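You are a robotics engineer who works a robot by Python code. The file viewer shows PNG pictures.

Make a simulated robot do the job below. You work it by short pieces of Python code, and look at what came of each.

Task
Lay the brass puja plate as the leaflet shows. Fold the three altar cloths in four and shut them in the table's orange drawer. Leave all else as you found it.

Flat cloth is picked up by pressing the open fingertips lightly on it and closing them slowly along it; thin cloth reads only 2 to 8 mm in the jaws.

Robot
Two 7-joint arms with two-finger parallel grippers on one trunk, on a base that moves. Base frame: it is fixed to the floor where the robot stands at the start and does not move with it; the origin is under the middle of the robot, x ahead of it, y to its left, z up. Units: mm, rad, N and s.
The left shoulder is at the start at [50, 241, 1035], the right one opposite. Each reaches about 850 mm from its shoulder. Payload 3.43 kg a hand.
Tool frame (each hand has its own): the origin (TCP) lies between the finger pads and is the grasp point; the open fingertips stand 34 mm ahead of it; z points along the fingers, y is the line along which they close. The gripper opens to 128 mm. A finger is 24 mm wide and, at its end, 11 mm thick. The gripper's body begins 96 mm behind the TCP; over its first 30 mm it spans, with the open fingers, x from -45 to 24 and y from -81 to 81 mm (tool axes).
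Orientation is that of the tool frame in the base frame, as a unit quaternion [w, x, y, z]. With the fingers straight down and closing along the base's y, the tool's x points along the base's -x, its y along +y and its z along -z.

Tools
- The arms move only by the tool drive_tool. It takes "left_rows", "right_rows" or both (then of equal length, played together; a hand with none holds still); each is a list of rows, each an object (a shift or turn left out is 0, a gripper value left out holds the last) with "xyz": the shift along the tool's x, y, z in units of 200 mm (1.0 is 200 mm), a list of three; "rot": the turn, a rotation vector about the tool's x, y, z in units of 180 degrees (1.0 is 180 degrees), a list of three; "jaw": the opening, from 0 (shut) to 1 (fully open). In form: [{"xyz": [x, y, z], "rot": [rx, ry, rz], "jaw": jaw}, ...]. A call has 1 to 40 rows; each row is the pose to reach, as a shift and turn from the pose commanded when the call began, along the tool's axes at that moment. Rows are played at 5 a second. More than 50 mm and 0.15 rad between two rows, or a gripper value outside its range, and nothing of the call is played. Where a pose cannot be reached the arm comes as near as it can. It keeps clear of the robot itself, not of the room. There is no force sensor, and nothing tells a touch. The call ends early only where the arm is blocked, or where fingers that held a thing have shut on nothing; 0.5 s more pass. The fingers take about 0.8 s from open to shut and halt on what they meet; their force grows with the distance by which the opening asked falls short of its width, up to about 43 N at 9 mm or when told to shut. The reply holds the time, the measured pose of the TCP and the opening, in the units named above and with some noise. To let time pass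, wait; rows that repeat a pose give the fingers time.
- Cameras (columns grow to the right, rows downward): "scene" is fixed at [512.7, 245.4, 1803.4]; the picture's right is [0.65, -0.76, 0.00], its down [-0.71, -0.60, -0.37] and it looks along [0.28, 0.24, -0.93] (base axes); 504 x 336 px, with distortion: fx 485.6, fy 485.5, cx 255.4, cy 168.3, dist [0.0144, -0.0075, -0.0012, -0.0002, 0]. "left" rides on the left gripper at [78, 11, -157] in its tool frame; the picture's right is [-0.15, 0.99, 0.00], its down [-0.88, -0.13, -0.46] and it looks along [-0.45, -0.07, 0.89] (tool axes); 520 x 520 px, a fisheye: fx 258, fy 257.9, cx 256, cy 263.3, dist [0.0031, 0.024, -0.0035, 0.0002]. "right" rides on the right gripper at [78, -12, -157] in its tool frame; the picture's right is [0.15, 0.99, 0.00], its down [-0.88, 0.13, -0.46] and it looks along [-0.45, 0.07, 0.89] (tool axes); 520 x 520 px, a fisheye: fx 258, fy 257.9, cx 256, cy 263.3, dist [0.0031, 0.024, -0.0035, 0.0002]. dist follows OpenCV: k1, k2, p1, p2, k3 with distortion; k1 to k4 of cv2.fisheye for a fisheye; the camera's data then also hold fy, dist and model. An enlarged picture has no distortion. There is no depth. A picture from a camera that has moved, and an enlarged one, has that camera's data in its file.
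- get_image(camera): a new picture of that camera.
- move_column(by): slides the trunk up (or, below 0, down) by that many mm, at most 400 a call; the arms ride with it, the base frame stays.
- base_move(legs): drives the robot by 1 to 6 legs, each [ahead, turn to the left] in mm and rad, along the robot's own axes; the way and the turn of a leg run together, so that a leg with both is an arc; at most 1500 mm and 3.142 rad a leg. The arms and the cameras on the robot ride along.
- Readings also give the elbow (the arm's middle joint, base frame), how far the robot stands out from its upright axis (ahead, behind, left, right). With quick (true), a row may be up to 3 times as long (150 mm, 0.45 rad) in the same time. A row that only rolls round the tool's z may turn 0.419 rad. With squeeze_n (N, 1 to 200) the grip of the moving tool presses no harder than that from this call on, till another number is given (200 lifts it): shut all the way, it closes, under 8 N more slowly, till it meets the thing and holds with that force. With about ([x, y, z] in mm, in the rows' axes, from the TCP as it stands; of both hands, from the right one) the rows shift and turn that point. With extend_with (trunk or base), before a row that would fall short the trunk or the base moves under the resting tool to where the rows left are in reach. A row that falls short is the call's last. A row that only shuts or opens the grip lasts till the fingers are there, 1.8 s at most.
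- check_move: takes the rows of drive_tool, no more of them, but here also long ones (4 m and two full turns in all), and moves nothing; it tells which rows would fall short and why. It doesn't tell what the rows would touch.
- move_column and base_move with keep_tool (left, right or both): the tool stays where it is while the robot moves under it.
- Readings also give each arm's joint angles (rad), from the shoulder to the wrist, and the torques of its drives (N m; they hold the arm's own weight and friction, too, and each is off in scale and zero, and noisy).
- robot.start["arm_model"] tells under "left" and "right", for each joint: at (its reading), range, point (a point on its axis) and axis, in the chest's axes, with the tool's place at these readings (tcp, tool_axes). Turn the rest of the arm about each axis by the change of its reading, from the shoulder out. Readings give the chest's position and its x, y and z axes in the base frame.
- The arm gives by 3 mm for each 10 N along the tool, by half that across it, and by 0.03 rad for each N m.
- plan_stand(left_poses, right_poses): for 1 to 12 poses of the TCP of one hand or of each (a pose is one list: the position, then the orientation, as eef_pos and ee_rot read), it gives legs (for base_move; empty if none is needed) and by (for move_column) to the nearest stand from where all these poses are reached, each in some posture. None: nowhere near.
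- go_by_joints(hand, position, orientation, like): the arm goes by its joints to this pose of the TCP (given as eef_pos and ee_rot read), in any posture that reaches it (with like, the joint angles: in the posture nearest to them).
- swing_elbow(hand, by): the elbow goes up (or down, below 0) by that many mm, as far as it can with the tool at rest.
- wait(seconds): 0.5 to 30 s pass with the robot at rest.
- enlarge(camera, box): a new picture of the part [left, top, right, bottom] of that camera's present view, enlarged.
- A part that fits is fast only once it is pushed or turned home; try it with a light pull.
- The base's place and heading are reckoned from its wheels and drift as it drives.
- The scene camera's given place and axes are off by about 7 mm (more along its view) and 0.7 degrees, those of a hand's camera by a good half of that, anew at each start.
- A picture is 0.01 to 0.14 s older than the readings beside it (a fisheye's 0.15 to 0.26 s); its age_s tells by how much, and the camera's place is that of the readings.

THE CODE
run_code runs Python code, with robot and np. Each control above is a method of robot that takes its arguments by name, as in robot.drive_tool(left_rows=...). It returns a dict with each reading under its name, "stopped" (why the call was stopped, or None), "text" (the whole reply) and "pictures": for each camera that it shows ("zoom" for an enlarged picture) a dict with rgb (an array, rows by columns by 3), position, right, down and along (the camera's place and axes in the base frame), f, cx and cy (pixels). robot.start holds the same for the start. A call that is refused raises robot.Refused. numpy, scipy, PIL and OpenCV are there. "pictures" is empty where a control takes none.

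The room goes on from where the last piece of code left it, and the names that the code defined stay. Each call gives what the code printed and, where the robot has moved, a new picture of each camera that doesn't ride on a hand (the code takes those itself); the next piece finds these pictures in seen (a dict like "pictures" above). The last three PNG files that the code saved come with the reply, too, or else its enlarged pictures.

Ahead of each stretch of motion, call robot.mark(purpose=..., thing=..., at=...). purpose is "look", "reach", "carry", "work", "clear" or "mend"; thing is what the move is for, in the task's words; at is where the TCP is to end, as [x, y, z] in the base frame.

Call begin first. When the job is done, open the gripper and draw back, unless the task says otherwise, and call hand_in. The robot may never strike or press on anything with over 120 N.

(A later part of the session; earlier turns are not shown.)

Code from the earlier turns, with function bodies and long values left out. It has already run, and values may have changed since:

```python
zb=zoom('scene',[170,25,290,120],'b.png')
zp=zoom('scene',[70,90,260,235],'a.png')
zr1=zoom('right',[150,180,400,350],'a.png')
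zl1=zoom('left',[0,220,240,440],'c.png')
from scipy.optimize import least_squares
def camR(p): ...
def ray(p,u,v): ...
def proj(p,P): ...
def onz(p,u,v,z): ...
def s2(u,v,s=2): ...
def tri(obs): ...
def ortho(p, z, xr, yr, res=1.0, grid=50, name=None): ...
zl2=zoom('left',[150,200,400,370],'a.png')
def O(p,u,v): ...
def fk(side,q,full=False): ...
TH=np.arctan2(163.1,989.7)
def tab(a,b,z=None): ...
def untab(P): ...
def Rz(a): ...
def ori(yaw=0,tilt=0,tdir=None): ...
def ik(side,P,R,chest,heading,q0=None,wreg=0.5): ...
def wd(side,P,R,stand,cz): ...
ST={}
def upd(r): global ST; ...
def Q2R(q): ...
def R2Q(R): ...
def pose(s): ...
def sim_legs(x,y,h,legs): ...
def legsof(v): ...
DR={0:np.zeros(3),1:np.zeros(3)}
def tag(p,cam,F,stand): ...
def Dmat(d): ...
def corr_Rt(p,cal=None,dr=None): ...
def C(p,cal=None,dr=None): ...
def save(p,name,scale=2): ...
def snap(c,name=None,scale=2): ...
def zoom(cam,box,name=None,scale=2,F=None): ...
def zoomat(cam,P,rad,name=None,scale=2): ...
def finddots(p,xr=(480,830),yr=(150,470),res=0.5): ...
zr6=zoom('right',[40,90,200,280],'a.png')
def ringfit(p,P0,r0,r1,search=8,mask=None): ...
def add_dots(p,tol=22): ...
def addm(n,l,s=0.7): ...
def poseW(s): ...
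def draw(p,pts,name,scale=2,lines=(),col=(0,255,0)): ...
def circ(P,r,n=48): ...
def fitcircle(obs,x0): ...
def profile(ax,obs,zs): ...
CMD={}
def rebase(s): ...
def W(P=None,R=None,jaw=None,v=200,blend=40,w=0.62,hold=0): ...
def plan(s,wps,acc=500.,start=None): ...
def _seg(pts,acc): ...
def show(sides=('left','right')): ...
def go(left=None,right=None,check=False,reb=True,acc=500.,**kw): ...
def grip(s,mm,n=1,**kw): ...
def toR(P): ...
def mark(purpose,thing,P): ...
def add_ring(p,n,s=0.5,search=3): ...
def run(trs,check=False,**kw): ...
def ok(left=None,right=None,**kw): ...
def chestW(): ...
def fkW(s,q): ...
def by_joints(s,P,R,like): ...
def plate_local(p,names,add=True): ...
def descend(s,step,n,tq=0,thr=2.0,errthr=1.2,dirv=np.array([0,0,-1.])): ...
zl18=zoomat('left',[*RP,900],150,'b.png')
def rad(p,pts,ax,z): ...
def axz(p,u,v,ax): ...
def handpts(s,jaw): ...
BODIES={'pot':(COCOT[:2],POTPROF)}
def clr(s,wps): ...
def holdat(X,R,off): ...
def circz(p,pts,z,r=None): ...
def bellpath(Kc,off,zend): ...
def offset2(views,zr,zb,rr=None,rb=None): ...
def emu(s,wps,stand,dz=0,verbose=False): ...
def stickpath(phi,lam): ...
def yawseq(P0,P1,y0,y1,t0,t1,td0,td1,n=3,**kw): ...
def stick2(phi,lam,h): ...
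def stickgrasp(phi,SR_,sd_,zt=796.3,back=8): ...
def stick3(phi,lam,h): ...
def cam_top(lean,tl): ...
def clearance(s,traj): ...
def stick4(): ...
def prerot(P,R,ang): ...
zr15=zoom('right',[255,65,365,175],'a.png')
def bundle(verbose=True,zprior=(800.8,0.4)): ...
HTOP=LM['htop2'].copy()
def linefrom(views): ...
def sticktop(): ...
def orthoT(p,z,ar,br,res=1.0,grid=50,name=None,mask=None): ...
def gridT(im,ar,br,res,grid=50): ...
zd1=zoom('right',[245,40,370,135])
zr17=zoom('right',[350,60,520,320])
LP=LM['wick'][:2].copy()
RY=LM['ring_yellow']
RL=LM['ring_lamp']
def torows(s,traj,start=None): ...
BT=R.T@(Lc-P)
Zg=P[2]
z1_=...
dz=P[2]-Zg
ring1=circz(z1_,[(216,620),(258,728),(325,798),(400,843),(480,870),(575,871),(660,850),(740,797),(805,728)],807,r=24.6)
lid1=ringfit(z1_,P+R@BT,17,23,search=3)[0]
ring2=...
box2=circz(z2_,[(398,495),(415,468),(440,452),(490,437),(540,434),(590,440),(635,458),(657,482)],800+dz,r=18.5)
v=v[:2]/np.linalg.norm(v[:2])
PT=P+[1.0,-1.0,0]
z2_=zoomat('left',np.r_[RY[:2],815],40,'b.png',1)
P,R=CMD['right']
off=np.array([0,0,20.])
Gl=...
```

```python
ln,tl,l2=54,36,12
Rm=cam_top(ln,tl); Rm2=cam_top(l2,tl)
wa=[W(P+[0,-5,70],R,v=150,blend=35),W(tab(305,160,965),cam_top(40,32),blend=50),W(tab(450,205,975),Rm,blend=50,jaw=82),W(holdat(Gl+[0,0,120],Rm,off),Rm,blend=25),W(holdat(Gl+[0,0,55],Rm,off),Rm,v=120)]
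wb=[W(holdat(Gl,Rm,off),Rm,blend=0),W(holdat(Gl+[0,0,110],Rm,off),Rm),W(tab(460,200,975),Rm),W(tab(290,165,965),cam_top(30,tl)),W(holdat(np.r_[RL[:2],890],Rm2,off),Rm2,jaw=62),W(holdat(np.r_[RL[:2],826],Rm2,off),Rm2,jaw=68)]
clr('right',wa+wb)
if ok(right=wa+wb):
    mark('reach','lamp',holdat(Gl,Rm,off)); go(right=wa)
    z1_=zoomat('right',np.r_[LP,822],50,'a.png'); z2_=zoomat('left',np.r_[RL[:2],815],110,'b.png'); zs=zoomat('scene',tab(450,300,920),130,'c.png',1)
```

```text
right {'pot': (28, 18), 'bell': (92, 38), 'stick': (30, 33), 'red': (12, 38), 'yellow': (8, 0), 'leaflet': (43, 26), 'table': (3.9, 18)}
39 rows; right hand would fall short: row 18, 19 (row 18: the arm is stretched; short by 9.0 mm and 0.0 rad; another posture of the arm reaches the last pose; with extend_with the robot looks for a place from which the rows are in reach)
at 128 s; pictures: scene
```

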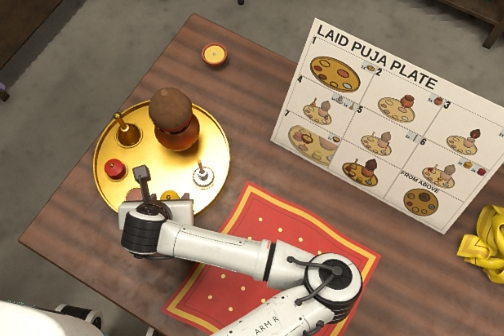

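```python
ln,tl,l2=51,40,14
Rm=cam_top(ln,tl); Rm2=cam_top(l2,tl); c,h=chestW()
print(wd('right',holdat(Gl,Rm,off),Rm,(*untab(c)[:2],np.degrees(h-TH)),c[2]))
wa=[W(P+[0,-5,70],R,v=150,blend=35),W(tab(320,160,965),cam_top(40,32),blend=50),W(tab(450,205,975),Rm,blend=50,jaw=82),W(holdat(Gl+[0,0,120],Rm,off),Rm,blend=25),W(holdat(Gl+[0,0,55],Rm,off),Rm,v=120)]
wb=[W(holdat(Gl,Rm,off),Rm,blend=0),W(holdat(Gl+[0,0,110],Rm,off),Rm),W(tab(460,200,975),Rm),W(tab(300,200,975),cam_top(20,tl)),W(holdat(np.r_[RL[:2],900],Rm2,off),Rm2,jaw=62),W(holdat(np.r_[RL[:2],826],Rm2,off),Rm2,jaw=68)]
clr('right',wa+wb)
if ok(right=wa+wb):
    mark('reach','lamp',holdat(Gl,Rm,off)); go(right=wa)
    z1_=zoomat('right',np.r_[LP,822],50,'a.png'); z2_=zoomat('left',np.r_[RL[:2],815],110,'b.png'); zs=zoomat('scene',tab(450,300,920),130,'c.png',1)
```

```text
601.3617264471077
right {'pot': (20, 18), 'bell': (93, 38), 'stick': (28, 3), 'red': (12, 38), 'yellow': (8, 0), 'leaflet': (44, 26), 'table': (3.9, 18)}
39 rows; every row is in reach
t 131.6 18 rows
right tab [570.5 366.3 891. ] err [-0.3 -0.6  1.3] rot err 0.0034 open 83.0 q [1.35, 0.28, -1.23, 0.62, -1.73, 0.88, -0.3] elb [ 236.   71. 1083.]
at 132 s; pictures: scene, a.png, b.png, c.png
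```

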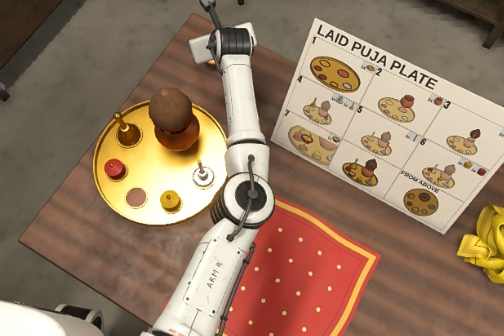

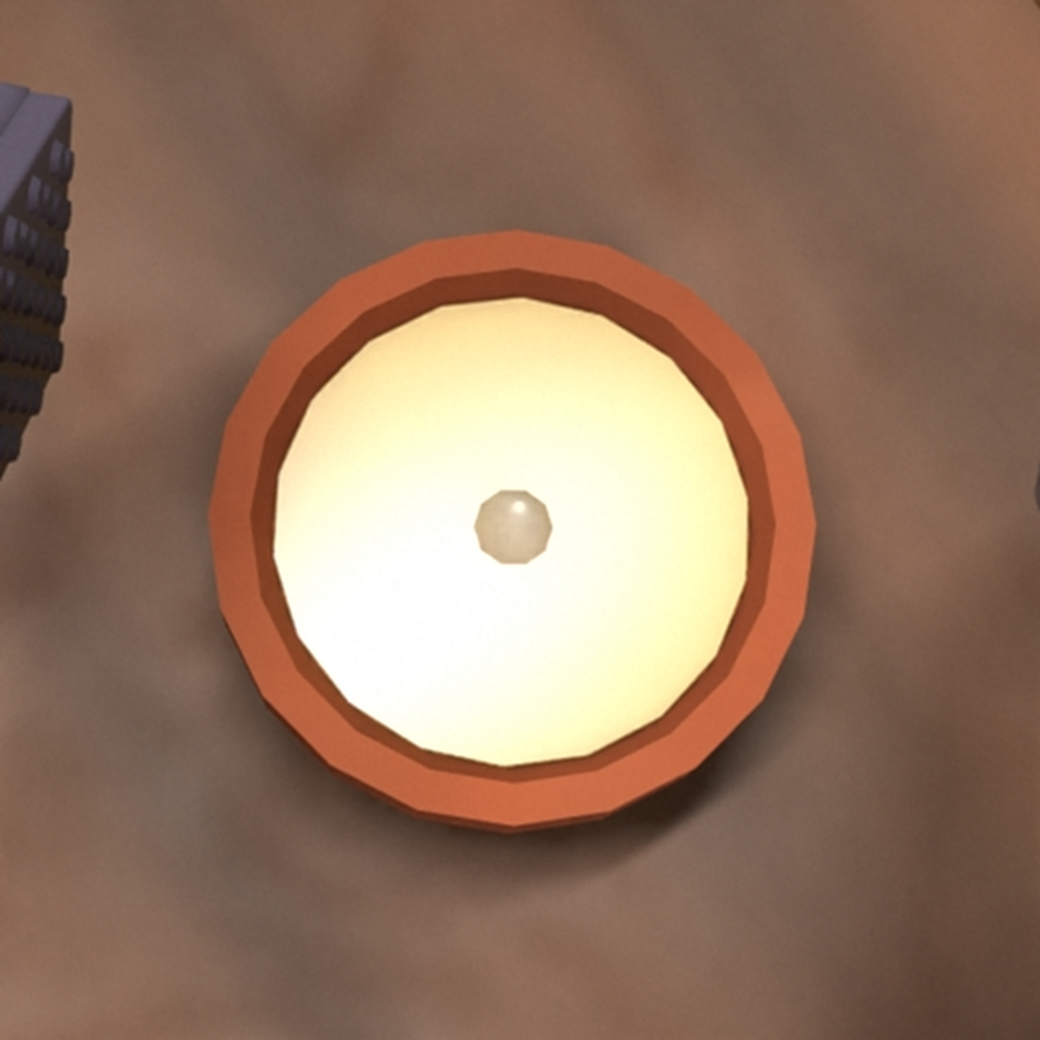

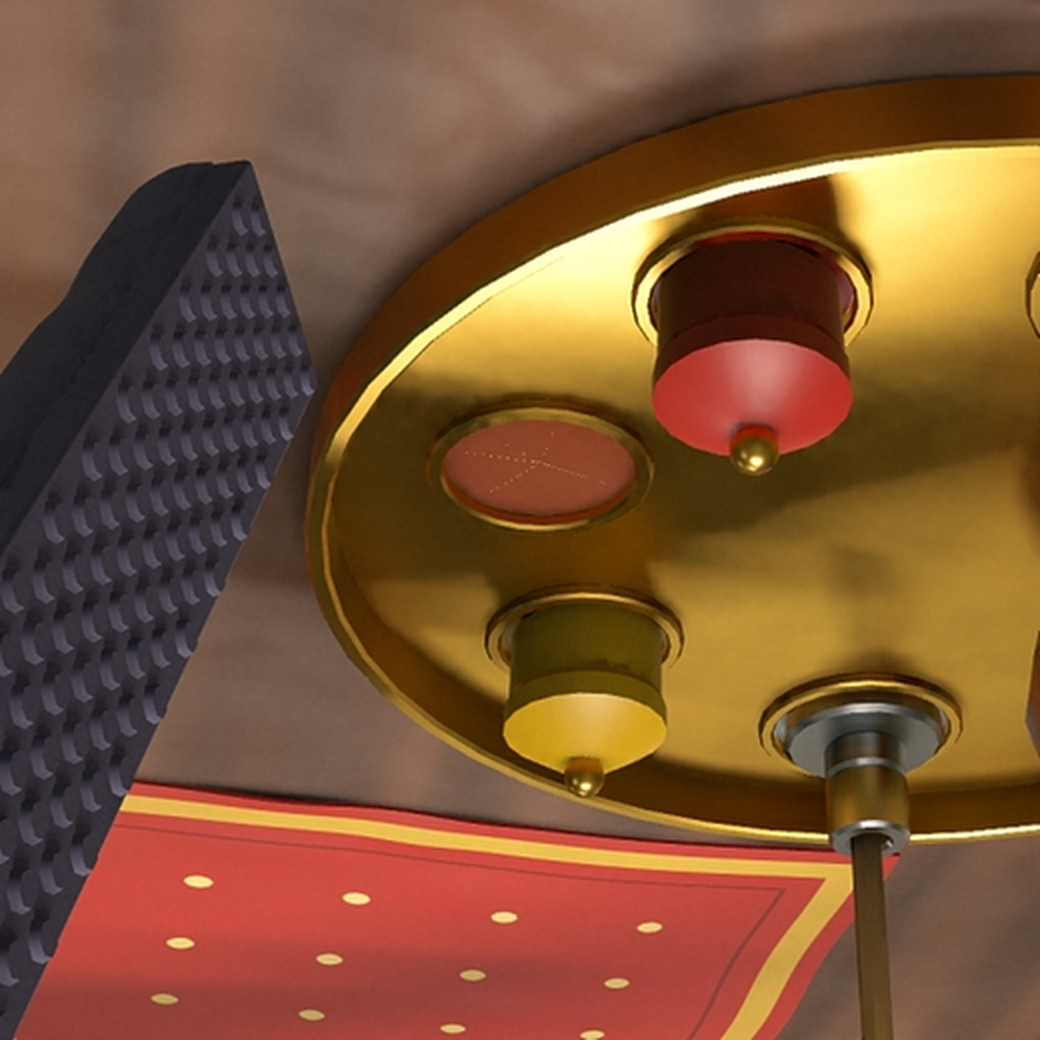

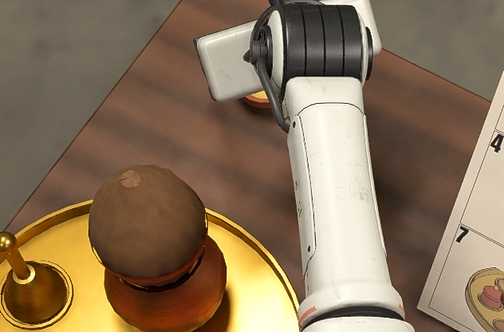

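```python
print(fitcircle([(z1_,[(520,230),(816,525),(515,828),(209,522),(690,288),(330,285),(335,770),(695,772)]),(zr15,[(497,206),(624,345),(497,497),(367,358),(590,245),(590,450),(405,455),(400,258)]),(zb,[(395,123),(483,200),(395,273),(306,200)]),(zl18,[(831,920),(872,891),(880,970)])],[965,750,822,30]))
Lc=ringfit(z1_,np.r_[LP,825],22,32,search=4)[0]; print(Lc,LP)
Gl=np.r_[Lc[:2],822.5]
go(right=[W(holdat(Gl,Rm,off),Rm,v=90)]); grip('right',0,squeeze_n=18)
z=zoomat('right',np.r_[LP,822],45,'c.png',1); P,R=poseW('right'); Lc=ringfit(z,np.r_[LP,825],22,32,search=4)[0]; BT=R.T@(Lc-P); print(BT); Zg=P[2]
Rm2=Rz(np.radians(l2-ln))@R; Rmid=Rz(np.radians(20-ln))@R
wb=[W(P+[0,0,115],R,v=130,blend=40),W(tab(460,200,975),R,blend=50),W(tab(300,200,975),Rmid,blend=50),W(holdat(np.r_[RL[:2],900],Rm2,BT),Rm2,v=150,blend=20),W(holdat(np.r_[RL[:2],825+11],Rm2,BT),Rm2,v=70)]
clr('right',wb)
if 50<ST['right_opening']<65 and ok(right=wb):
    mark('carry','lamp',holdat(np.r_[RL[:2],829],Rm2,BT)); go(right=wb,acc=400)
    z1_=zoomat('right',np.r_[RL[:2],815],42,'a.png'); z2_=zoomat('left',np.r_[RL[:2],815],45,'b.png')
```

```text
(array([962.2, 748.2, 825.9,  30. ]), np.float64(1.7))
[961.02580326 747.4968961  825.        ] [962.67490082 748.28115842]
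t 132.9 4 rows
right tab [568.2 365.1 837.5] err [0.1 0.2 0.3] rot err 0.0034 open 83.0 q [1.27, 0.24, -1.22, 0.52, -1.71, 0.8, -0.39] elb [ 228.   83. 1060.]
t 134.9 1 rows
right tab [568.6 364.5 837.7] err [-0.4  0.7  0.1] rot err 0.0077 open 58.8 q [1.27, 0.24, -1.22, 0.53, -1.71, 0.8, -0.38] elb [ 229.   83. 1061.]
[ 1.92329471  0.29198496 18.11235636]
right {'pot': (21, 0), 'bell': (107, 23), 'stick': (30, 14), 'red': (38, 23), 'yellow': (46, 23), 'leaflet': (49, 5), 'table': (15.1, 23)}
24 rows; every row is in reach
t 140.2 24 rows
right tab [181.5 331.8 849.6] err [ 0.1 -0.  -0.9] rot err 0.0099 open 58.8 q [1.52, 0.27, -1.97, 2.24, -2.45, 1.68, 2.2] elb [ 240.   77. 1121.]
at 140 s; pictures: scene, c.png, a.png, b.png
```

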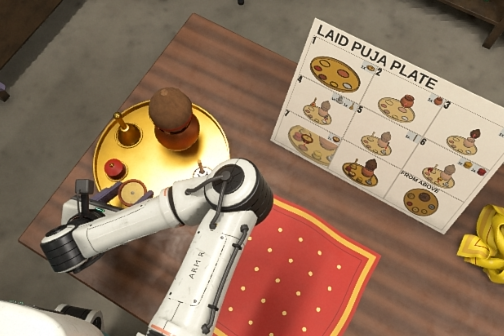

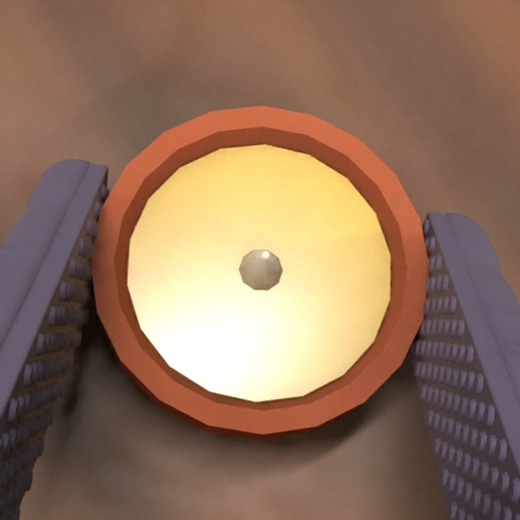

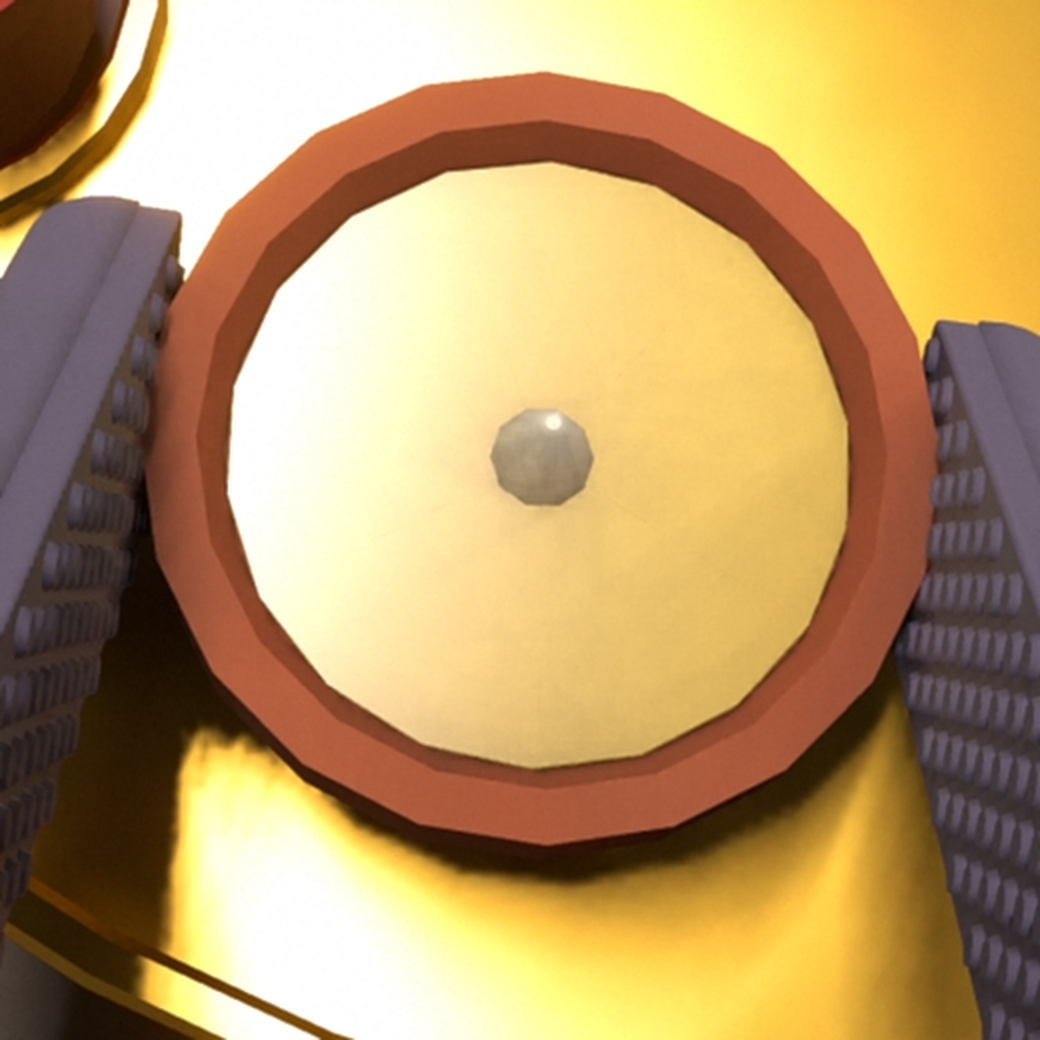

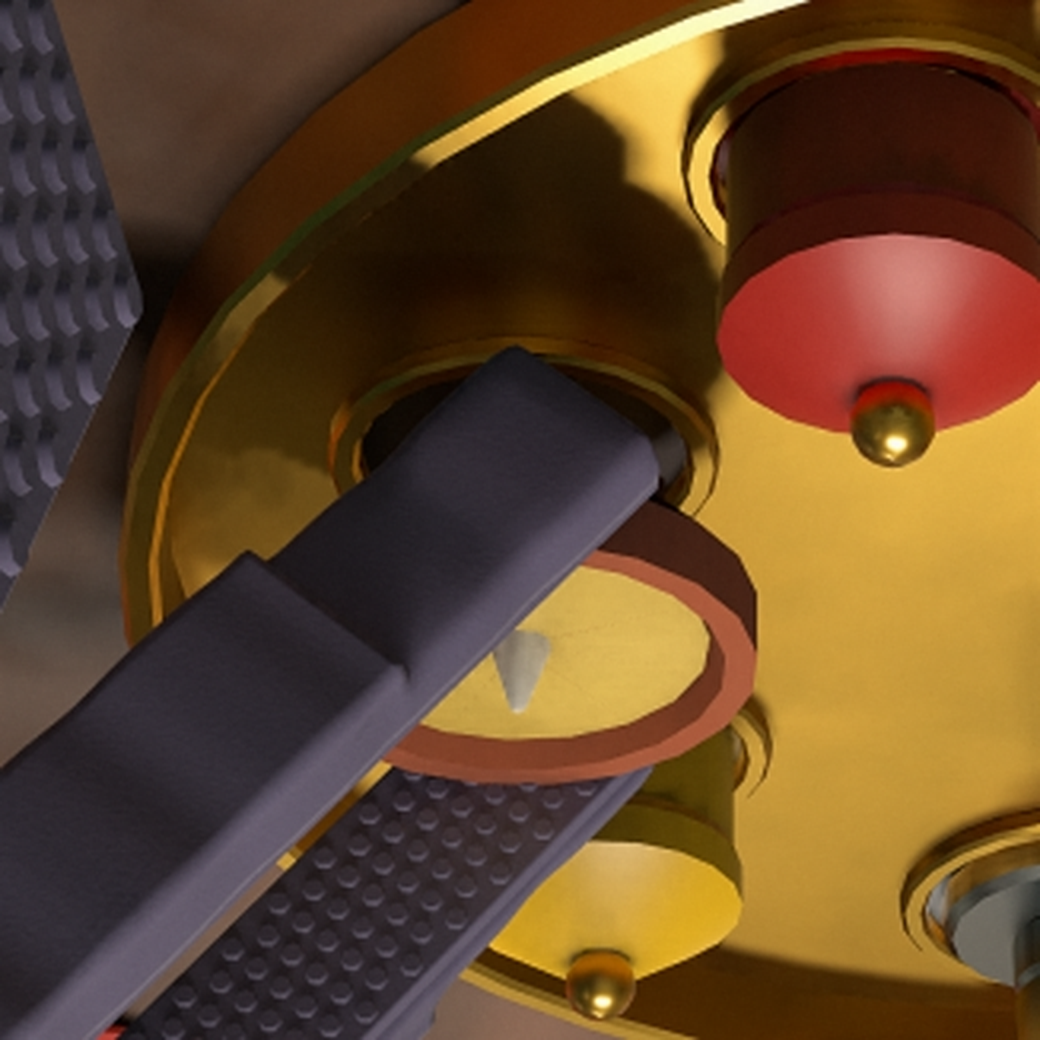

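```python
P,R=poseW('right'); dz=P[2]-Zg
zs=zoomat('scene',np.r_[RL[:2],825],45,'a.png')
zr_=825.5+dz
ls=ringfit(zs,np.r_[RL[:2],zr_],22,32,search=4)[0]; rs=ringfit(zp,np.r_[RL[:2],807],21,26,search=3)[0]
v=ray(C(zs),252,166)[1]; v=v[:2]/np.linalg.norm(v[:2]); n1=np.array([-v[1],v[0]]); print(ls,rs,(rs-ls)[:2],'lateral',n1,(rs-ls)[:2]@n1)
ring2=circz(z2_,[(336,460),(345,420),(385,385),(450,365),(590,367),(655,388),(700,425),(716,465),(700,510)],807.5)
l2_=circz(z2_,[(605,552),(680,575),(735,612),(756,660),(745,705),(700,745),(625,772),(540,783),(455,780),(390,762)],zr_); 
v=ray(C(z2_),260,230)[1]; v=v[:2]/np.linalg.norm(v[:2]); n2=np.array([-v[1],v[0]]); print(ring2,l2_,'lateral',n2,(ring2-l2_)[:2]@n2)
print(np.linalg.solve([n1,n2],[(rs-ls)[:2]@n1,(ring2-l2_)[:2]@n2]))
```

```text
[590.3075341  645.20390789 837.4       ] [590.02715624 643.73736429 807.        ] [-0.28037787 -1.46654359] lateral [-0.98063684  0.19583513] -0.012251889666047136
[590.16 644.14  24.87] [591.37 643.37  29.45] lateral [0.93347355 0.35864624] -0.8533453947499181
[-0.30443084 -1.58698794]
at 140 s; pictures: a.png
```

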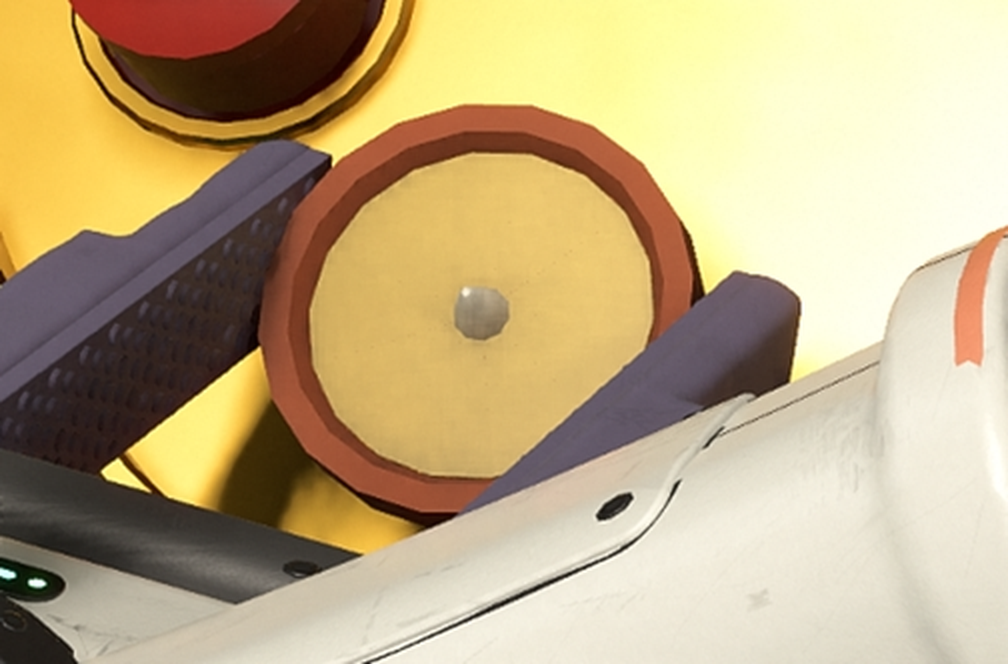

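```python
PT=P+[-0.5,-1.0,0]
go(right=[W(PT+[0,0,-3],R,v=20,blend=1),W(np.r_[PT[:2],Zg+3.0],R,v=20)]); print(poseW('right')[0]-np.r_[PT[:2],Zg])
z2_=zoomat('left',np.r_[RL[:2],815],45,'b.png',1)
```

```text
t 141.1 3 rows
right tab [180.6 331.3 841.7] err [ 0.3 -0.3 -1. ] rot err 0.0089 open 58.8 q [1.5, 0.26, -1.99, 2.23, -2.47, 1.69, 2.2] elb [ 239.   81. 1116.]
[-0.29349973  0.29263999  4.        ]
at 141 s; pictures: scene, b.png
```

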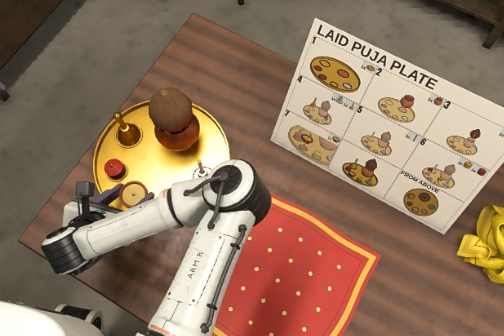

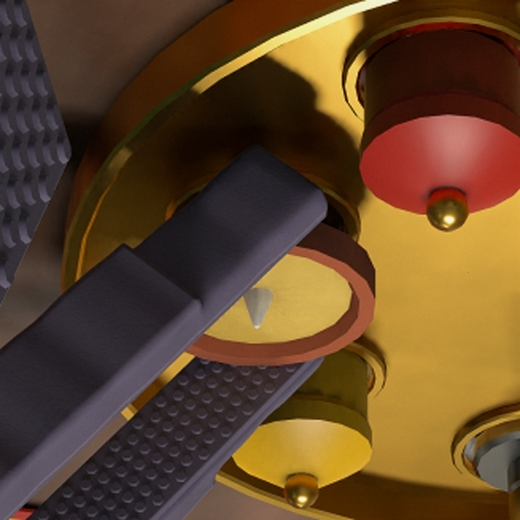

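```python
mark('clear','lamp',P+[0,0,110]); grip('right',68)
P,R=CMD['right']
BODIES['lamp']=(RL[:2],np.array([(803,19),(812,19),(824,30),(830,30),(831,4),(838,2)],float))
def torobot(X,st=None):
    c,h=st or chestW(); return Rz(-h)@(np.array(X)-np.r_[c[:2],0])
def onplane_y(p,u,v,y,st=None):
    o,d=ray(C(p),u,v); o2=torobot(o,st); d2=torobot(o+d,st)-o2; return (o2+d2*(y-o2[1])/d2[1]).round()
save(zr17,'a.png'); L7=snap('left','b.png')
print('right thigh front edge',[onplane_y(zr17,u,v,-150) for u,v in[(248,172),(280,128),(310,75),(350,5)]])
print('inner',[onplane_y(zr17,u,v,-90) for u,v in[(272,135),(305,85),(352,10)]])
```

```text
t 142.1 1 rows
right tab [180.5 331.3 840.6] err [ 0.4 -0.3  0.1] rot err 0.0089 open 67.7 q [1.5, 0.26, -1.99, 2.23, -2.47, 1.69, 2.2] elb [ 239.   81. 1115.]
right thigh front edge [array([ 104., -150.,  499.]), array([  90., -150.,  574.]), array([  72., -150.,  627.]), array([  55., -150.,  676.])]
inner [array([100., -90., 485.]), array([ 84., -90., 553.]), array([ 66., -90., 618.])]
at 142 s; pictures: scene, a.png, b.png
```

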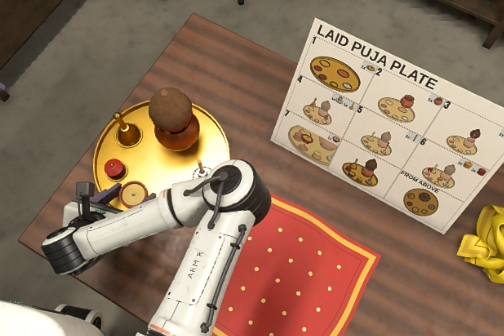

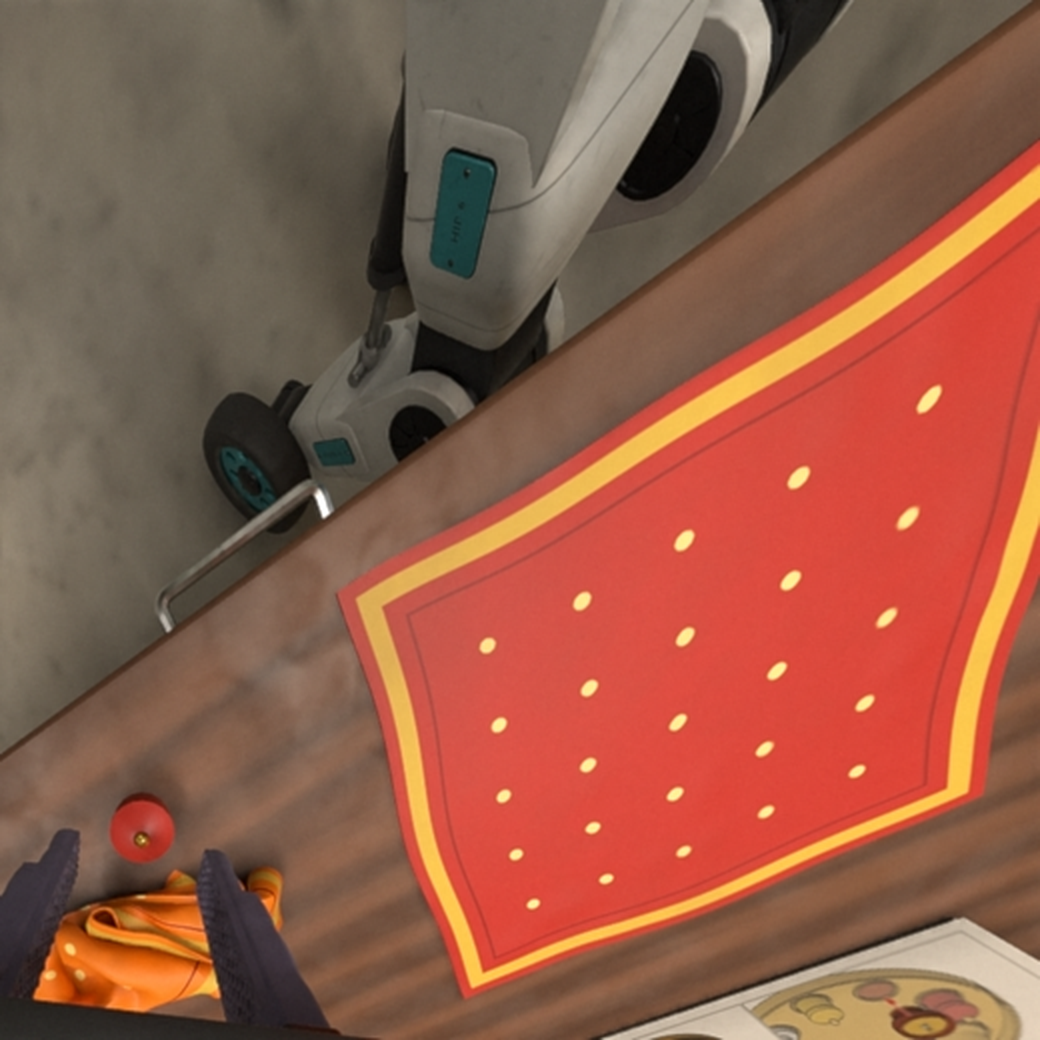

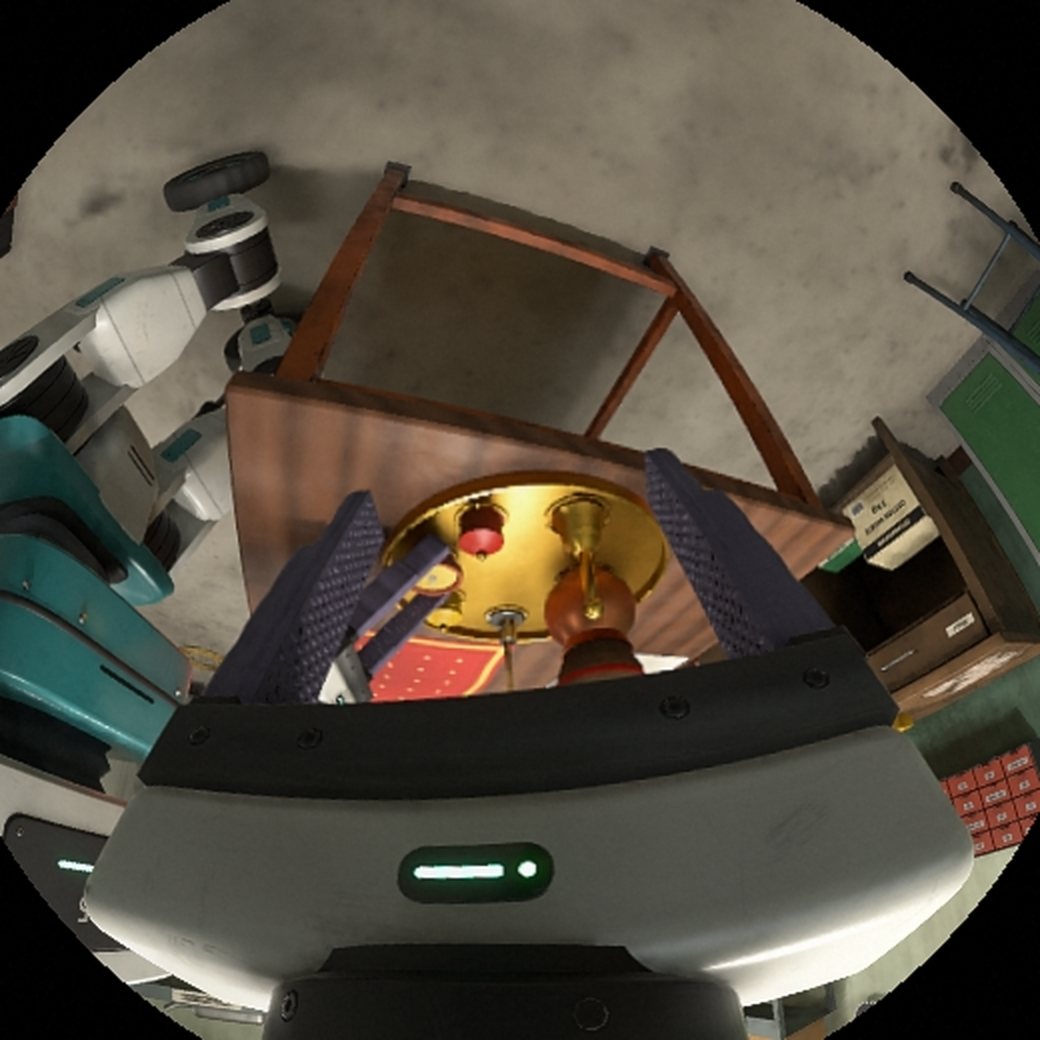

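```python
c,h=chestW(); hd=np.degrees(h-TH)
def fromrobot(x,y,z): 
    c,h=chestW(); return Rz(h)@np.array([x,y,0])+np.r_[c[:2],z]
P,R=CMD['right']
wr=[W(P-35*R[:,2]+[0,0,35],R,v=130,blend=30),W(tab(215,250,950),ori(-185,22,10),blend=50),W(fromrobot(350,-250,960),ori(hd-265),jaw=34,w=0.72)]
wl=[W(fromrobot(400,300,985),ori(hd),jaw=60,v=130)]
clr('right',wr); clr('left',wl)
if ok(wl,wr):
    mark('clear','lamp',fromrobot(350,-250,960)); go(wl,wr)
    zs=zoomat('scene',tab(290,336,850),190,'a.png'); z2_=zoomat('left',tab(270,336,830),170,'b.png'); z1_=zoomat('right',tab(270,336,830),170,'c.png')
```

```text
right {'pot': (87, 6), 'bell': (104, 0), 'stick': (61, 8), 'red': (19, 0), 'yellow': (13, 0), 'lamp': (5, 0), 'leaflet': (251, 11), 'table': (23.2, 0)}
left {'pot': (288, 0), 'bell': (216, 0), 'stick': (386, 0), 'red': (218, 0), 'yellow': (331, 0), 'lamp': (255, 0), 'leaflet': (560, 0)}
15 rows; every row is in reach
t 145.8 15 rows
left tab [ 62.5 668.4 984.9] err [0.1 0.2 0.1] rot err 0.0038 open 58.8 q [1.68, 1.14, -1.44, 2.0, 1.7, -1.76, 0.88] elb [-188.  794. 1163.]
right tab [209.2 135.8 959.4] err [-0.2  0.3  0.6] rot err 0.0035 open 33.6 q [1.66, 1.12, -1.49, 2.23, -1.44, 1.68, 2.6] elb [ 170. -166. 1161.]
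at 146 s; pictures: scene, a.png, b.png, c.png
```

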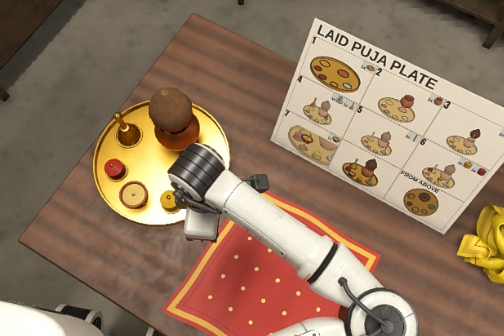

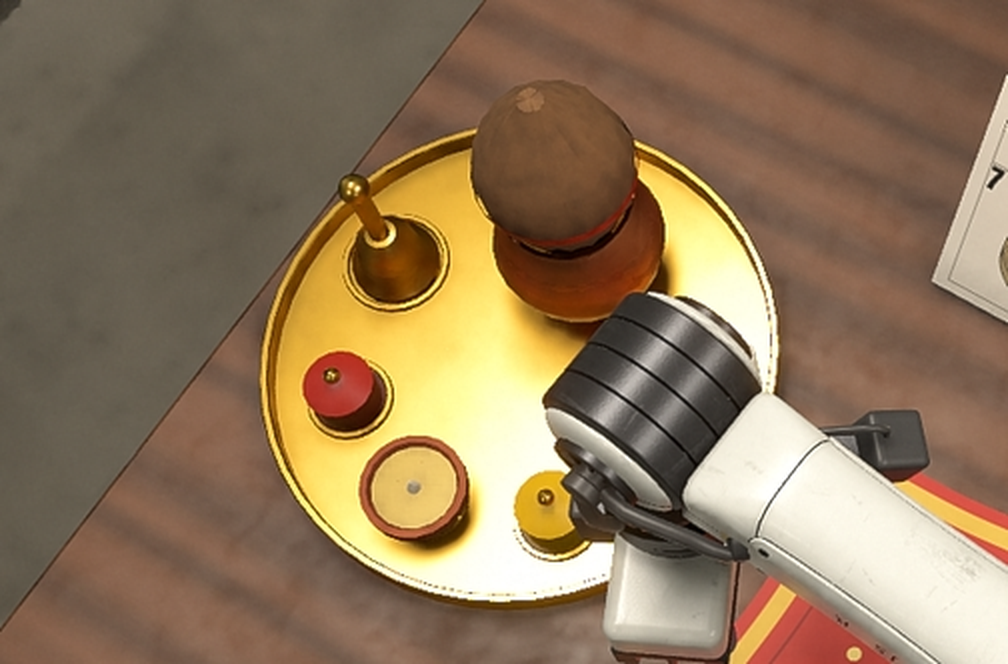

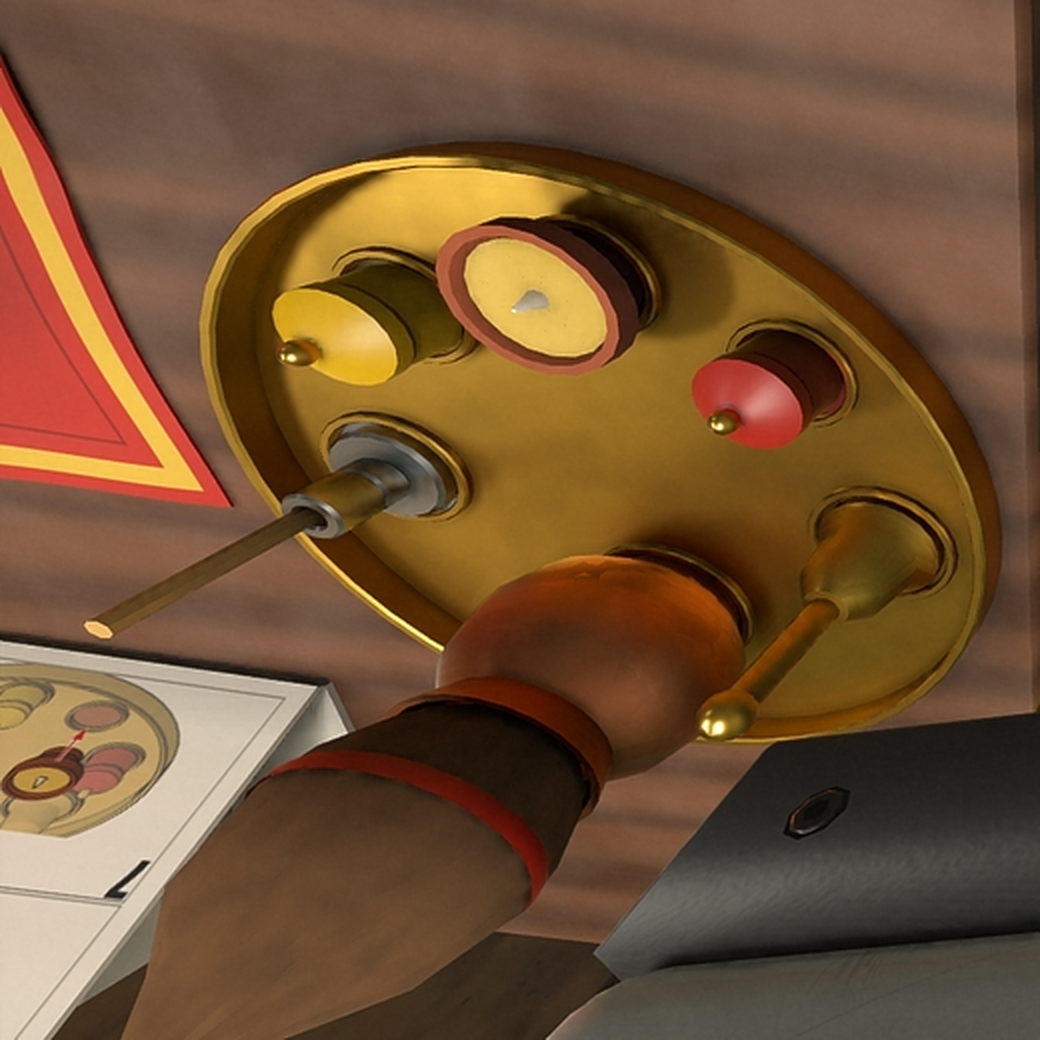

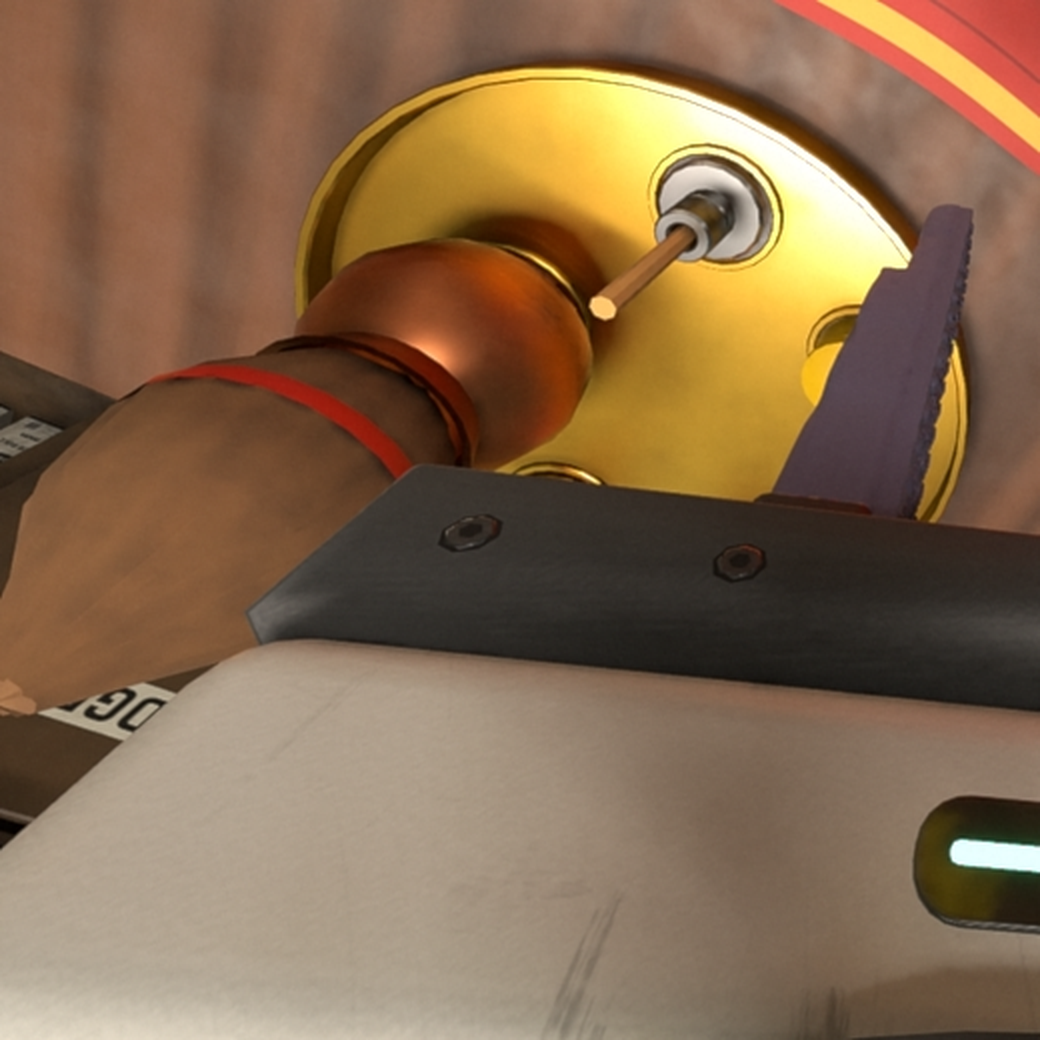

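```python
X,e=tri([O(C(z2_),99,629),O(C(z1_),603,307)]); print('stick top',X,e,X-HTOP)
HR,e=tri([(C(zd1),81,400),O(C(zr1),355,398),O(C(zl1),594,148),O(C(zr6),166,139)]); print(untab(HR),e)
HL,e=tri([(C(zd1),345,199),O(C(zr1),582,393),O(C(zl1),686,124),O(C(zr6),405,158)]); print(untab(HL),e)
print('feet',untab(tri([O(C(zr1),354,460),O(C(zl1),608,172)])[0]),untab(tri([O(C(zr1),583,456),O(C(zl1),697,143)])[0]))
print('front bottom-left',untab(tri([O(C(zr1),893,418),O(C(zl2),283,365)])[0]))
print('edge',[untab(onz(C(zd1),u,v,800)).round(1) for u,v in[(15,519),(260,332),(519,150)]],[untab(onz(C(zr6),*s2(u,v),800)).round(1) for u,v in[(5,151),(1035,245)]])
print('bar width',np.linalg.norm(onz(C(zd1),208,283,HR[2])-onz(C(zd1),224,304,HR[2])))
def pull(b,pull_,tl):
    R0=ori(90); R1=ori(90,tl); G0=tab(-38,b,712); G1=tab(-38-pull_,b,712); o=np.array([0,0,22.])
    return [W(holdat(G0+[0,0,130],R0,o),R0),W(holdat(G0,R0,o),R0,blend=0),W(holdat(G1,R1,o),R1,blend=0),W(holdat(G1+[0,0,110],R1,o),R1),W(tab(100,-170,930),ori(160))]
for st in[(-345,50,0),(-375,50,0),(-375,0,0)]:
    for dz in(0,84):
        for tl in(0,20):
            print(st,dz,tl,emu('right',pull(-210,210,tl),st,dz))
```

```text
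stick top [717.49236087 563.58501359 901.29863931] [0.2, 0.2] [-0.68946216 -1.53947955 62.66610646]
[ -31.00191375 -238.42511686  708.09019055] [0.9, 0.7, 0.8, 0.8]
[ -30.97148557 -122.65843481  710.55976994] [0.5, 1.7, 3.8, 2.3]
feet [   1.40316561 -241.12498742  710.47284105] [  -1.62295638 -121.11662943  713.55472784]
front bottom-left [  3.71224138  64.10714848 659.88606063]
edge [array([  -4.7, -282.3,  800. ]), array([  -7. , -193.1,  800. ]), array([  -5.9, -116.3,  800. ])] [array([  -3.8, -222. ,  800. ]), array([ -6.5, 197. , 800. ])]
bar width 9.486216691955608
(-345, 50, 0) 0 0 29/29 right hand would fall short: row 12, 13, 14, 15, 16, 17, 18, 19, 20, 21, 22, 23, 24 (row 12: joint 4, 7 at its end ; short by 11.0 mm and 0.0 rad; another posture of the arm reaches the last pose)
(-345, 50, 0) 0 20 30/30 right hand would fall short: row 13, 14, 15, 16, 17, 18, 19, 20, 21, 22, 23, 24, 25, 26 (row 13: joint 4 at its end ; short by 10.0 mm and 0.017 rad; another posture of the arm reaches the last pose)
(-345, 50, 0) 84 0 31/31 right hand would fall short: row 17, 18, 19, 20, 21, 22, 23, 24, 25, 26, 27 (row 17: joint 5, 7 at its end ; short by 15.0 mm and 0.017 rad; another posture of the arm reaches the last pose)
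(-345, 50, 0) 84 20 32/32 right hand would fall short: row 20, 21, 22, 23, 24, 25 (row 20: joint 4 at its end ; short by 7.0 mm and 0.0 rad; another posture of the arm reaches the last pose)
(-375, 50, 0) 0 0 29/29 right hand would fall short: row 13, 14, 15, 16, 17, 18, 19, 20, 21, 22, 23 (row 13: joint 4, 7 at its end ; short by 20.0 mm and 0.0 rad; another posture of the arm reaches the last pose)
(-375, 50, 0) 0 20 30/30 right hand would fall short: row 16, 17, 18, 19, 20, 21, 22, 23, 24, 25 (row 16: joint 4 at its end ; short by 10.0 mm and 0.0 rad; another posture of the arm reaches the last pose)
(-375, 50, 0) 84 0 31/31 right hand would fall short: row 19, 20, 21, 22, 23, 24, 25 (row 19: joint 4, 7 at its end ; short by 8.0 mm and 0.0 rad; another posture of the arm reaches the last pose)
(-375, 50, 0) 84 20 32/32 right hand would fall short: row 21, 22 (row 21: joint 4 at its end ; short by 30.0 mm and 0.07 rad; another posture of the arm reaches the last pose)
(-375, 0, 0) 0 0 29/29 right hand would fall short: row 13, 14, 15, 16, 17, 18, 19, 20, 21, 22, 23 (row 13: joint 4, 7 at its end ; short by 19.0 mm and 0.0 rad; another posture of the arm reaches the last pose)
(-375, 0, 0) 0 20 30/30 right hand would fall short: row 14, 15, 16, 17, 18, 19, 20, 21, 22, 23, 24 (row 14: joint 4 at its end ; short by 33.0 mm and 0.052 rad; another posture of the arm reaches the last pose)
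(-375, 0, 0) 84 0 31/31 right hand would fall short: row 15, 16, 17, 18, 19, 20, 21, 22, 23 (row 15: the arm would meet the robot's body; short by 4.0 mm and 0.0 rad; another posture of the arm reaches the last pose)
(-375, 0, 0) 84 20 32/32 right hand would fall short: row 15, 16, 17, 18, 19, 20, 21, 22, 23 (row 15: the arm would meet the robot's body; short by 4.0 mm and 0.0 rad; another posture of the arm reaches the last pose)
at 146 s; pictures: scene
```

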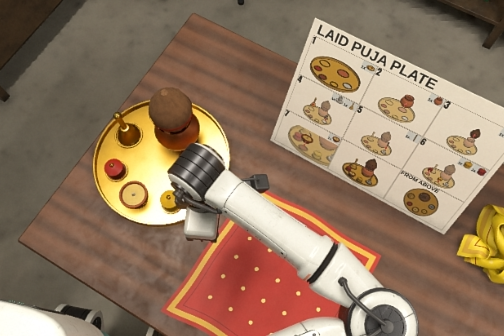

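```python
c,h=chestW(); goal=tab(-480,10)
def legs2(v): return [[-90.0,float(v[0])],[float(v[1]),0.0]]
s=least_squares(lambda v:sim_legs(c[0],c[1],h,legs2(v))[:2]-goal,[0.45,-280]); legs=legs2(s.x); print(legs,s.fun)
mark('reach','drawer',tab(-38,-190,730))
r=upd(robot.move_column(by=75))
r=upd(robot.base_move(legs=legs)); print(r['stopped'],r['robot x, y, heading'])
STAND=3; DR[3]=DR[2].copy(); c,h=chestW(); print(untab(c),np.degrees(h-TH))
r=upd(robot.base_move(legs=[[0.0,float(TH-h)]])); print(r['stopped'],r['robot x, y, heading']); c,h=chestW(); print(untab(c),np.degrees(h-TH))
rebase('left'); rebase('right'); show()
L8=snap('left','a.png'); R8=snap('right','b.png')
```

```text
[[-90.0, 0.40486324262574397], [-274.0658978957411, 0.0]] [4.26325641e-14 2.84217094e-14]
None [-14.0, 214.6, 0.922]
[-479.2201381    10.23813699 1218.8       ] 44.17867023697268
None [-10.8, 215.1, 0.155]
[-479.53193178   10.18536671 1218.8       ] 0.01840755552507355
left tab [ -80.1  309.5 1059.7] err [0. 0. 0.] rot err 0.0 open 58.8 q [1.67, 1.14, -1.44, 2.0, 1.71, -1.76, 0.89] elb [-269.  521. 1237.]
right tab [-129.6 -240.5 1034.5] err [0. 0. 0.] rot err 0.0 open 33.6 q [1.68, 1.12, -1.5, 2.23, -1.43, 1.67, 2.6] elb [-273. -504. 1237.]
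at 153 s; pictures: scene, a.png, b.png
```

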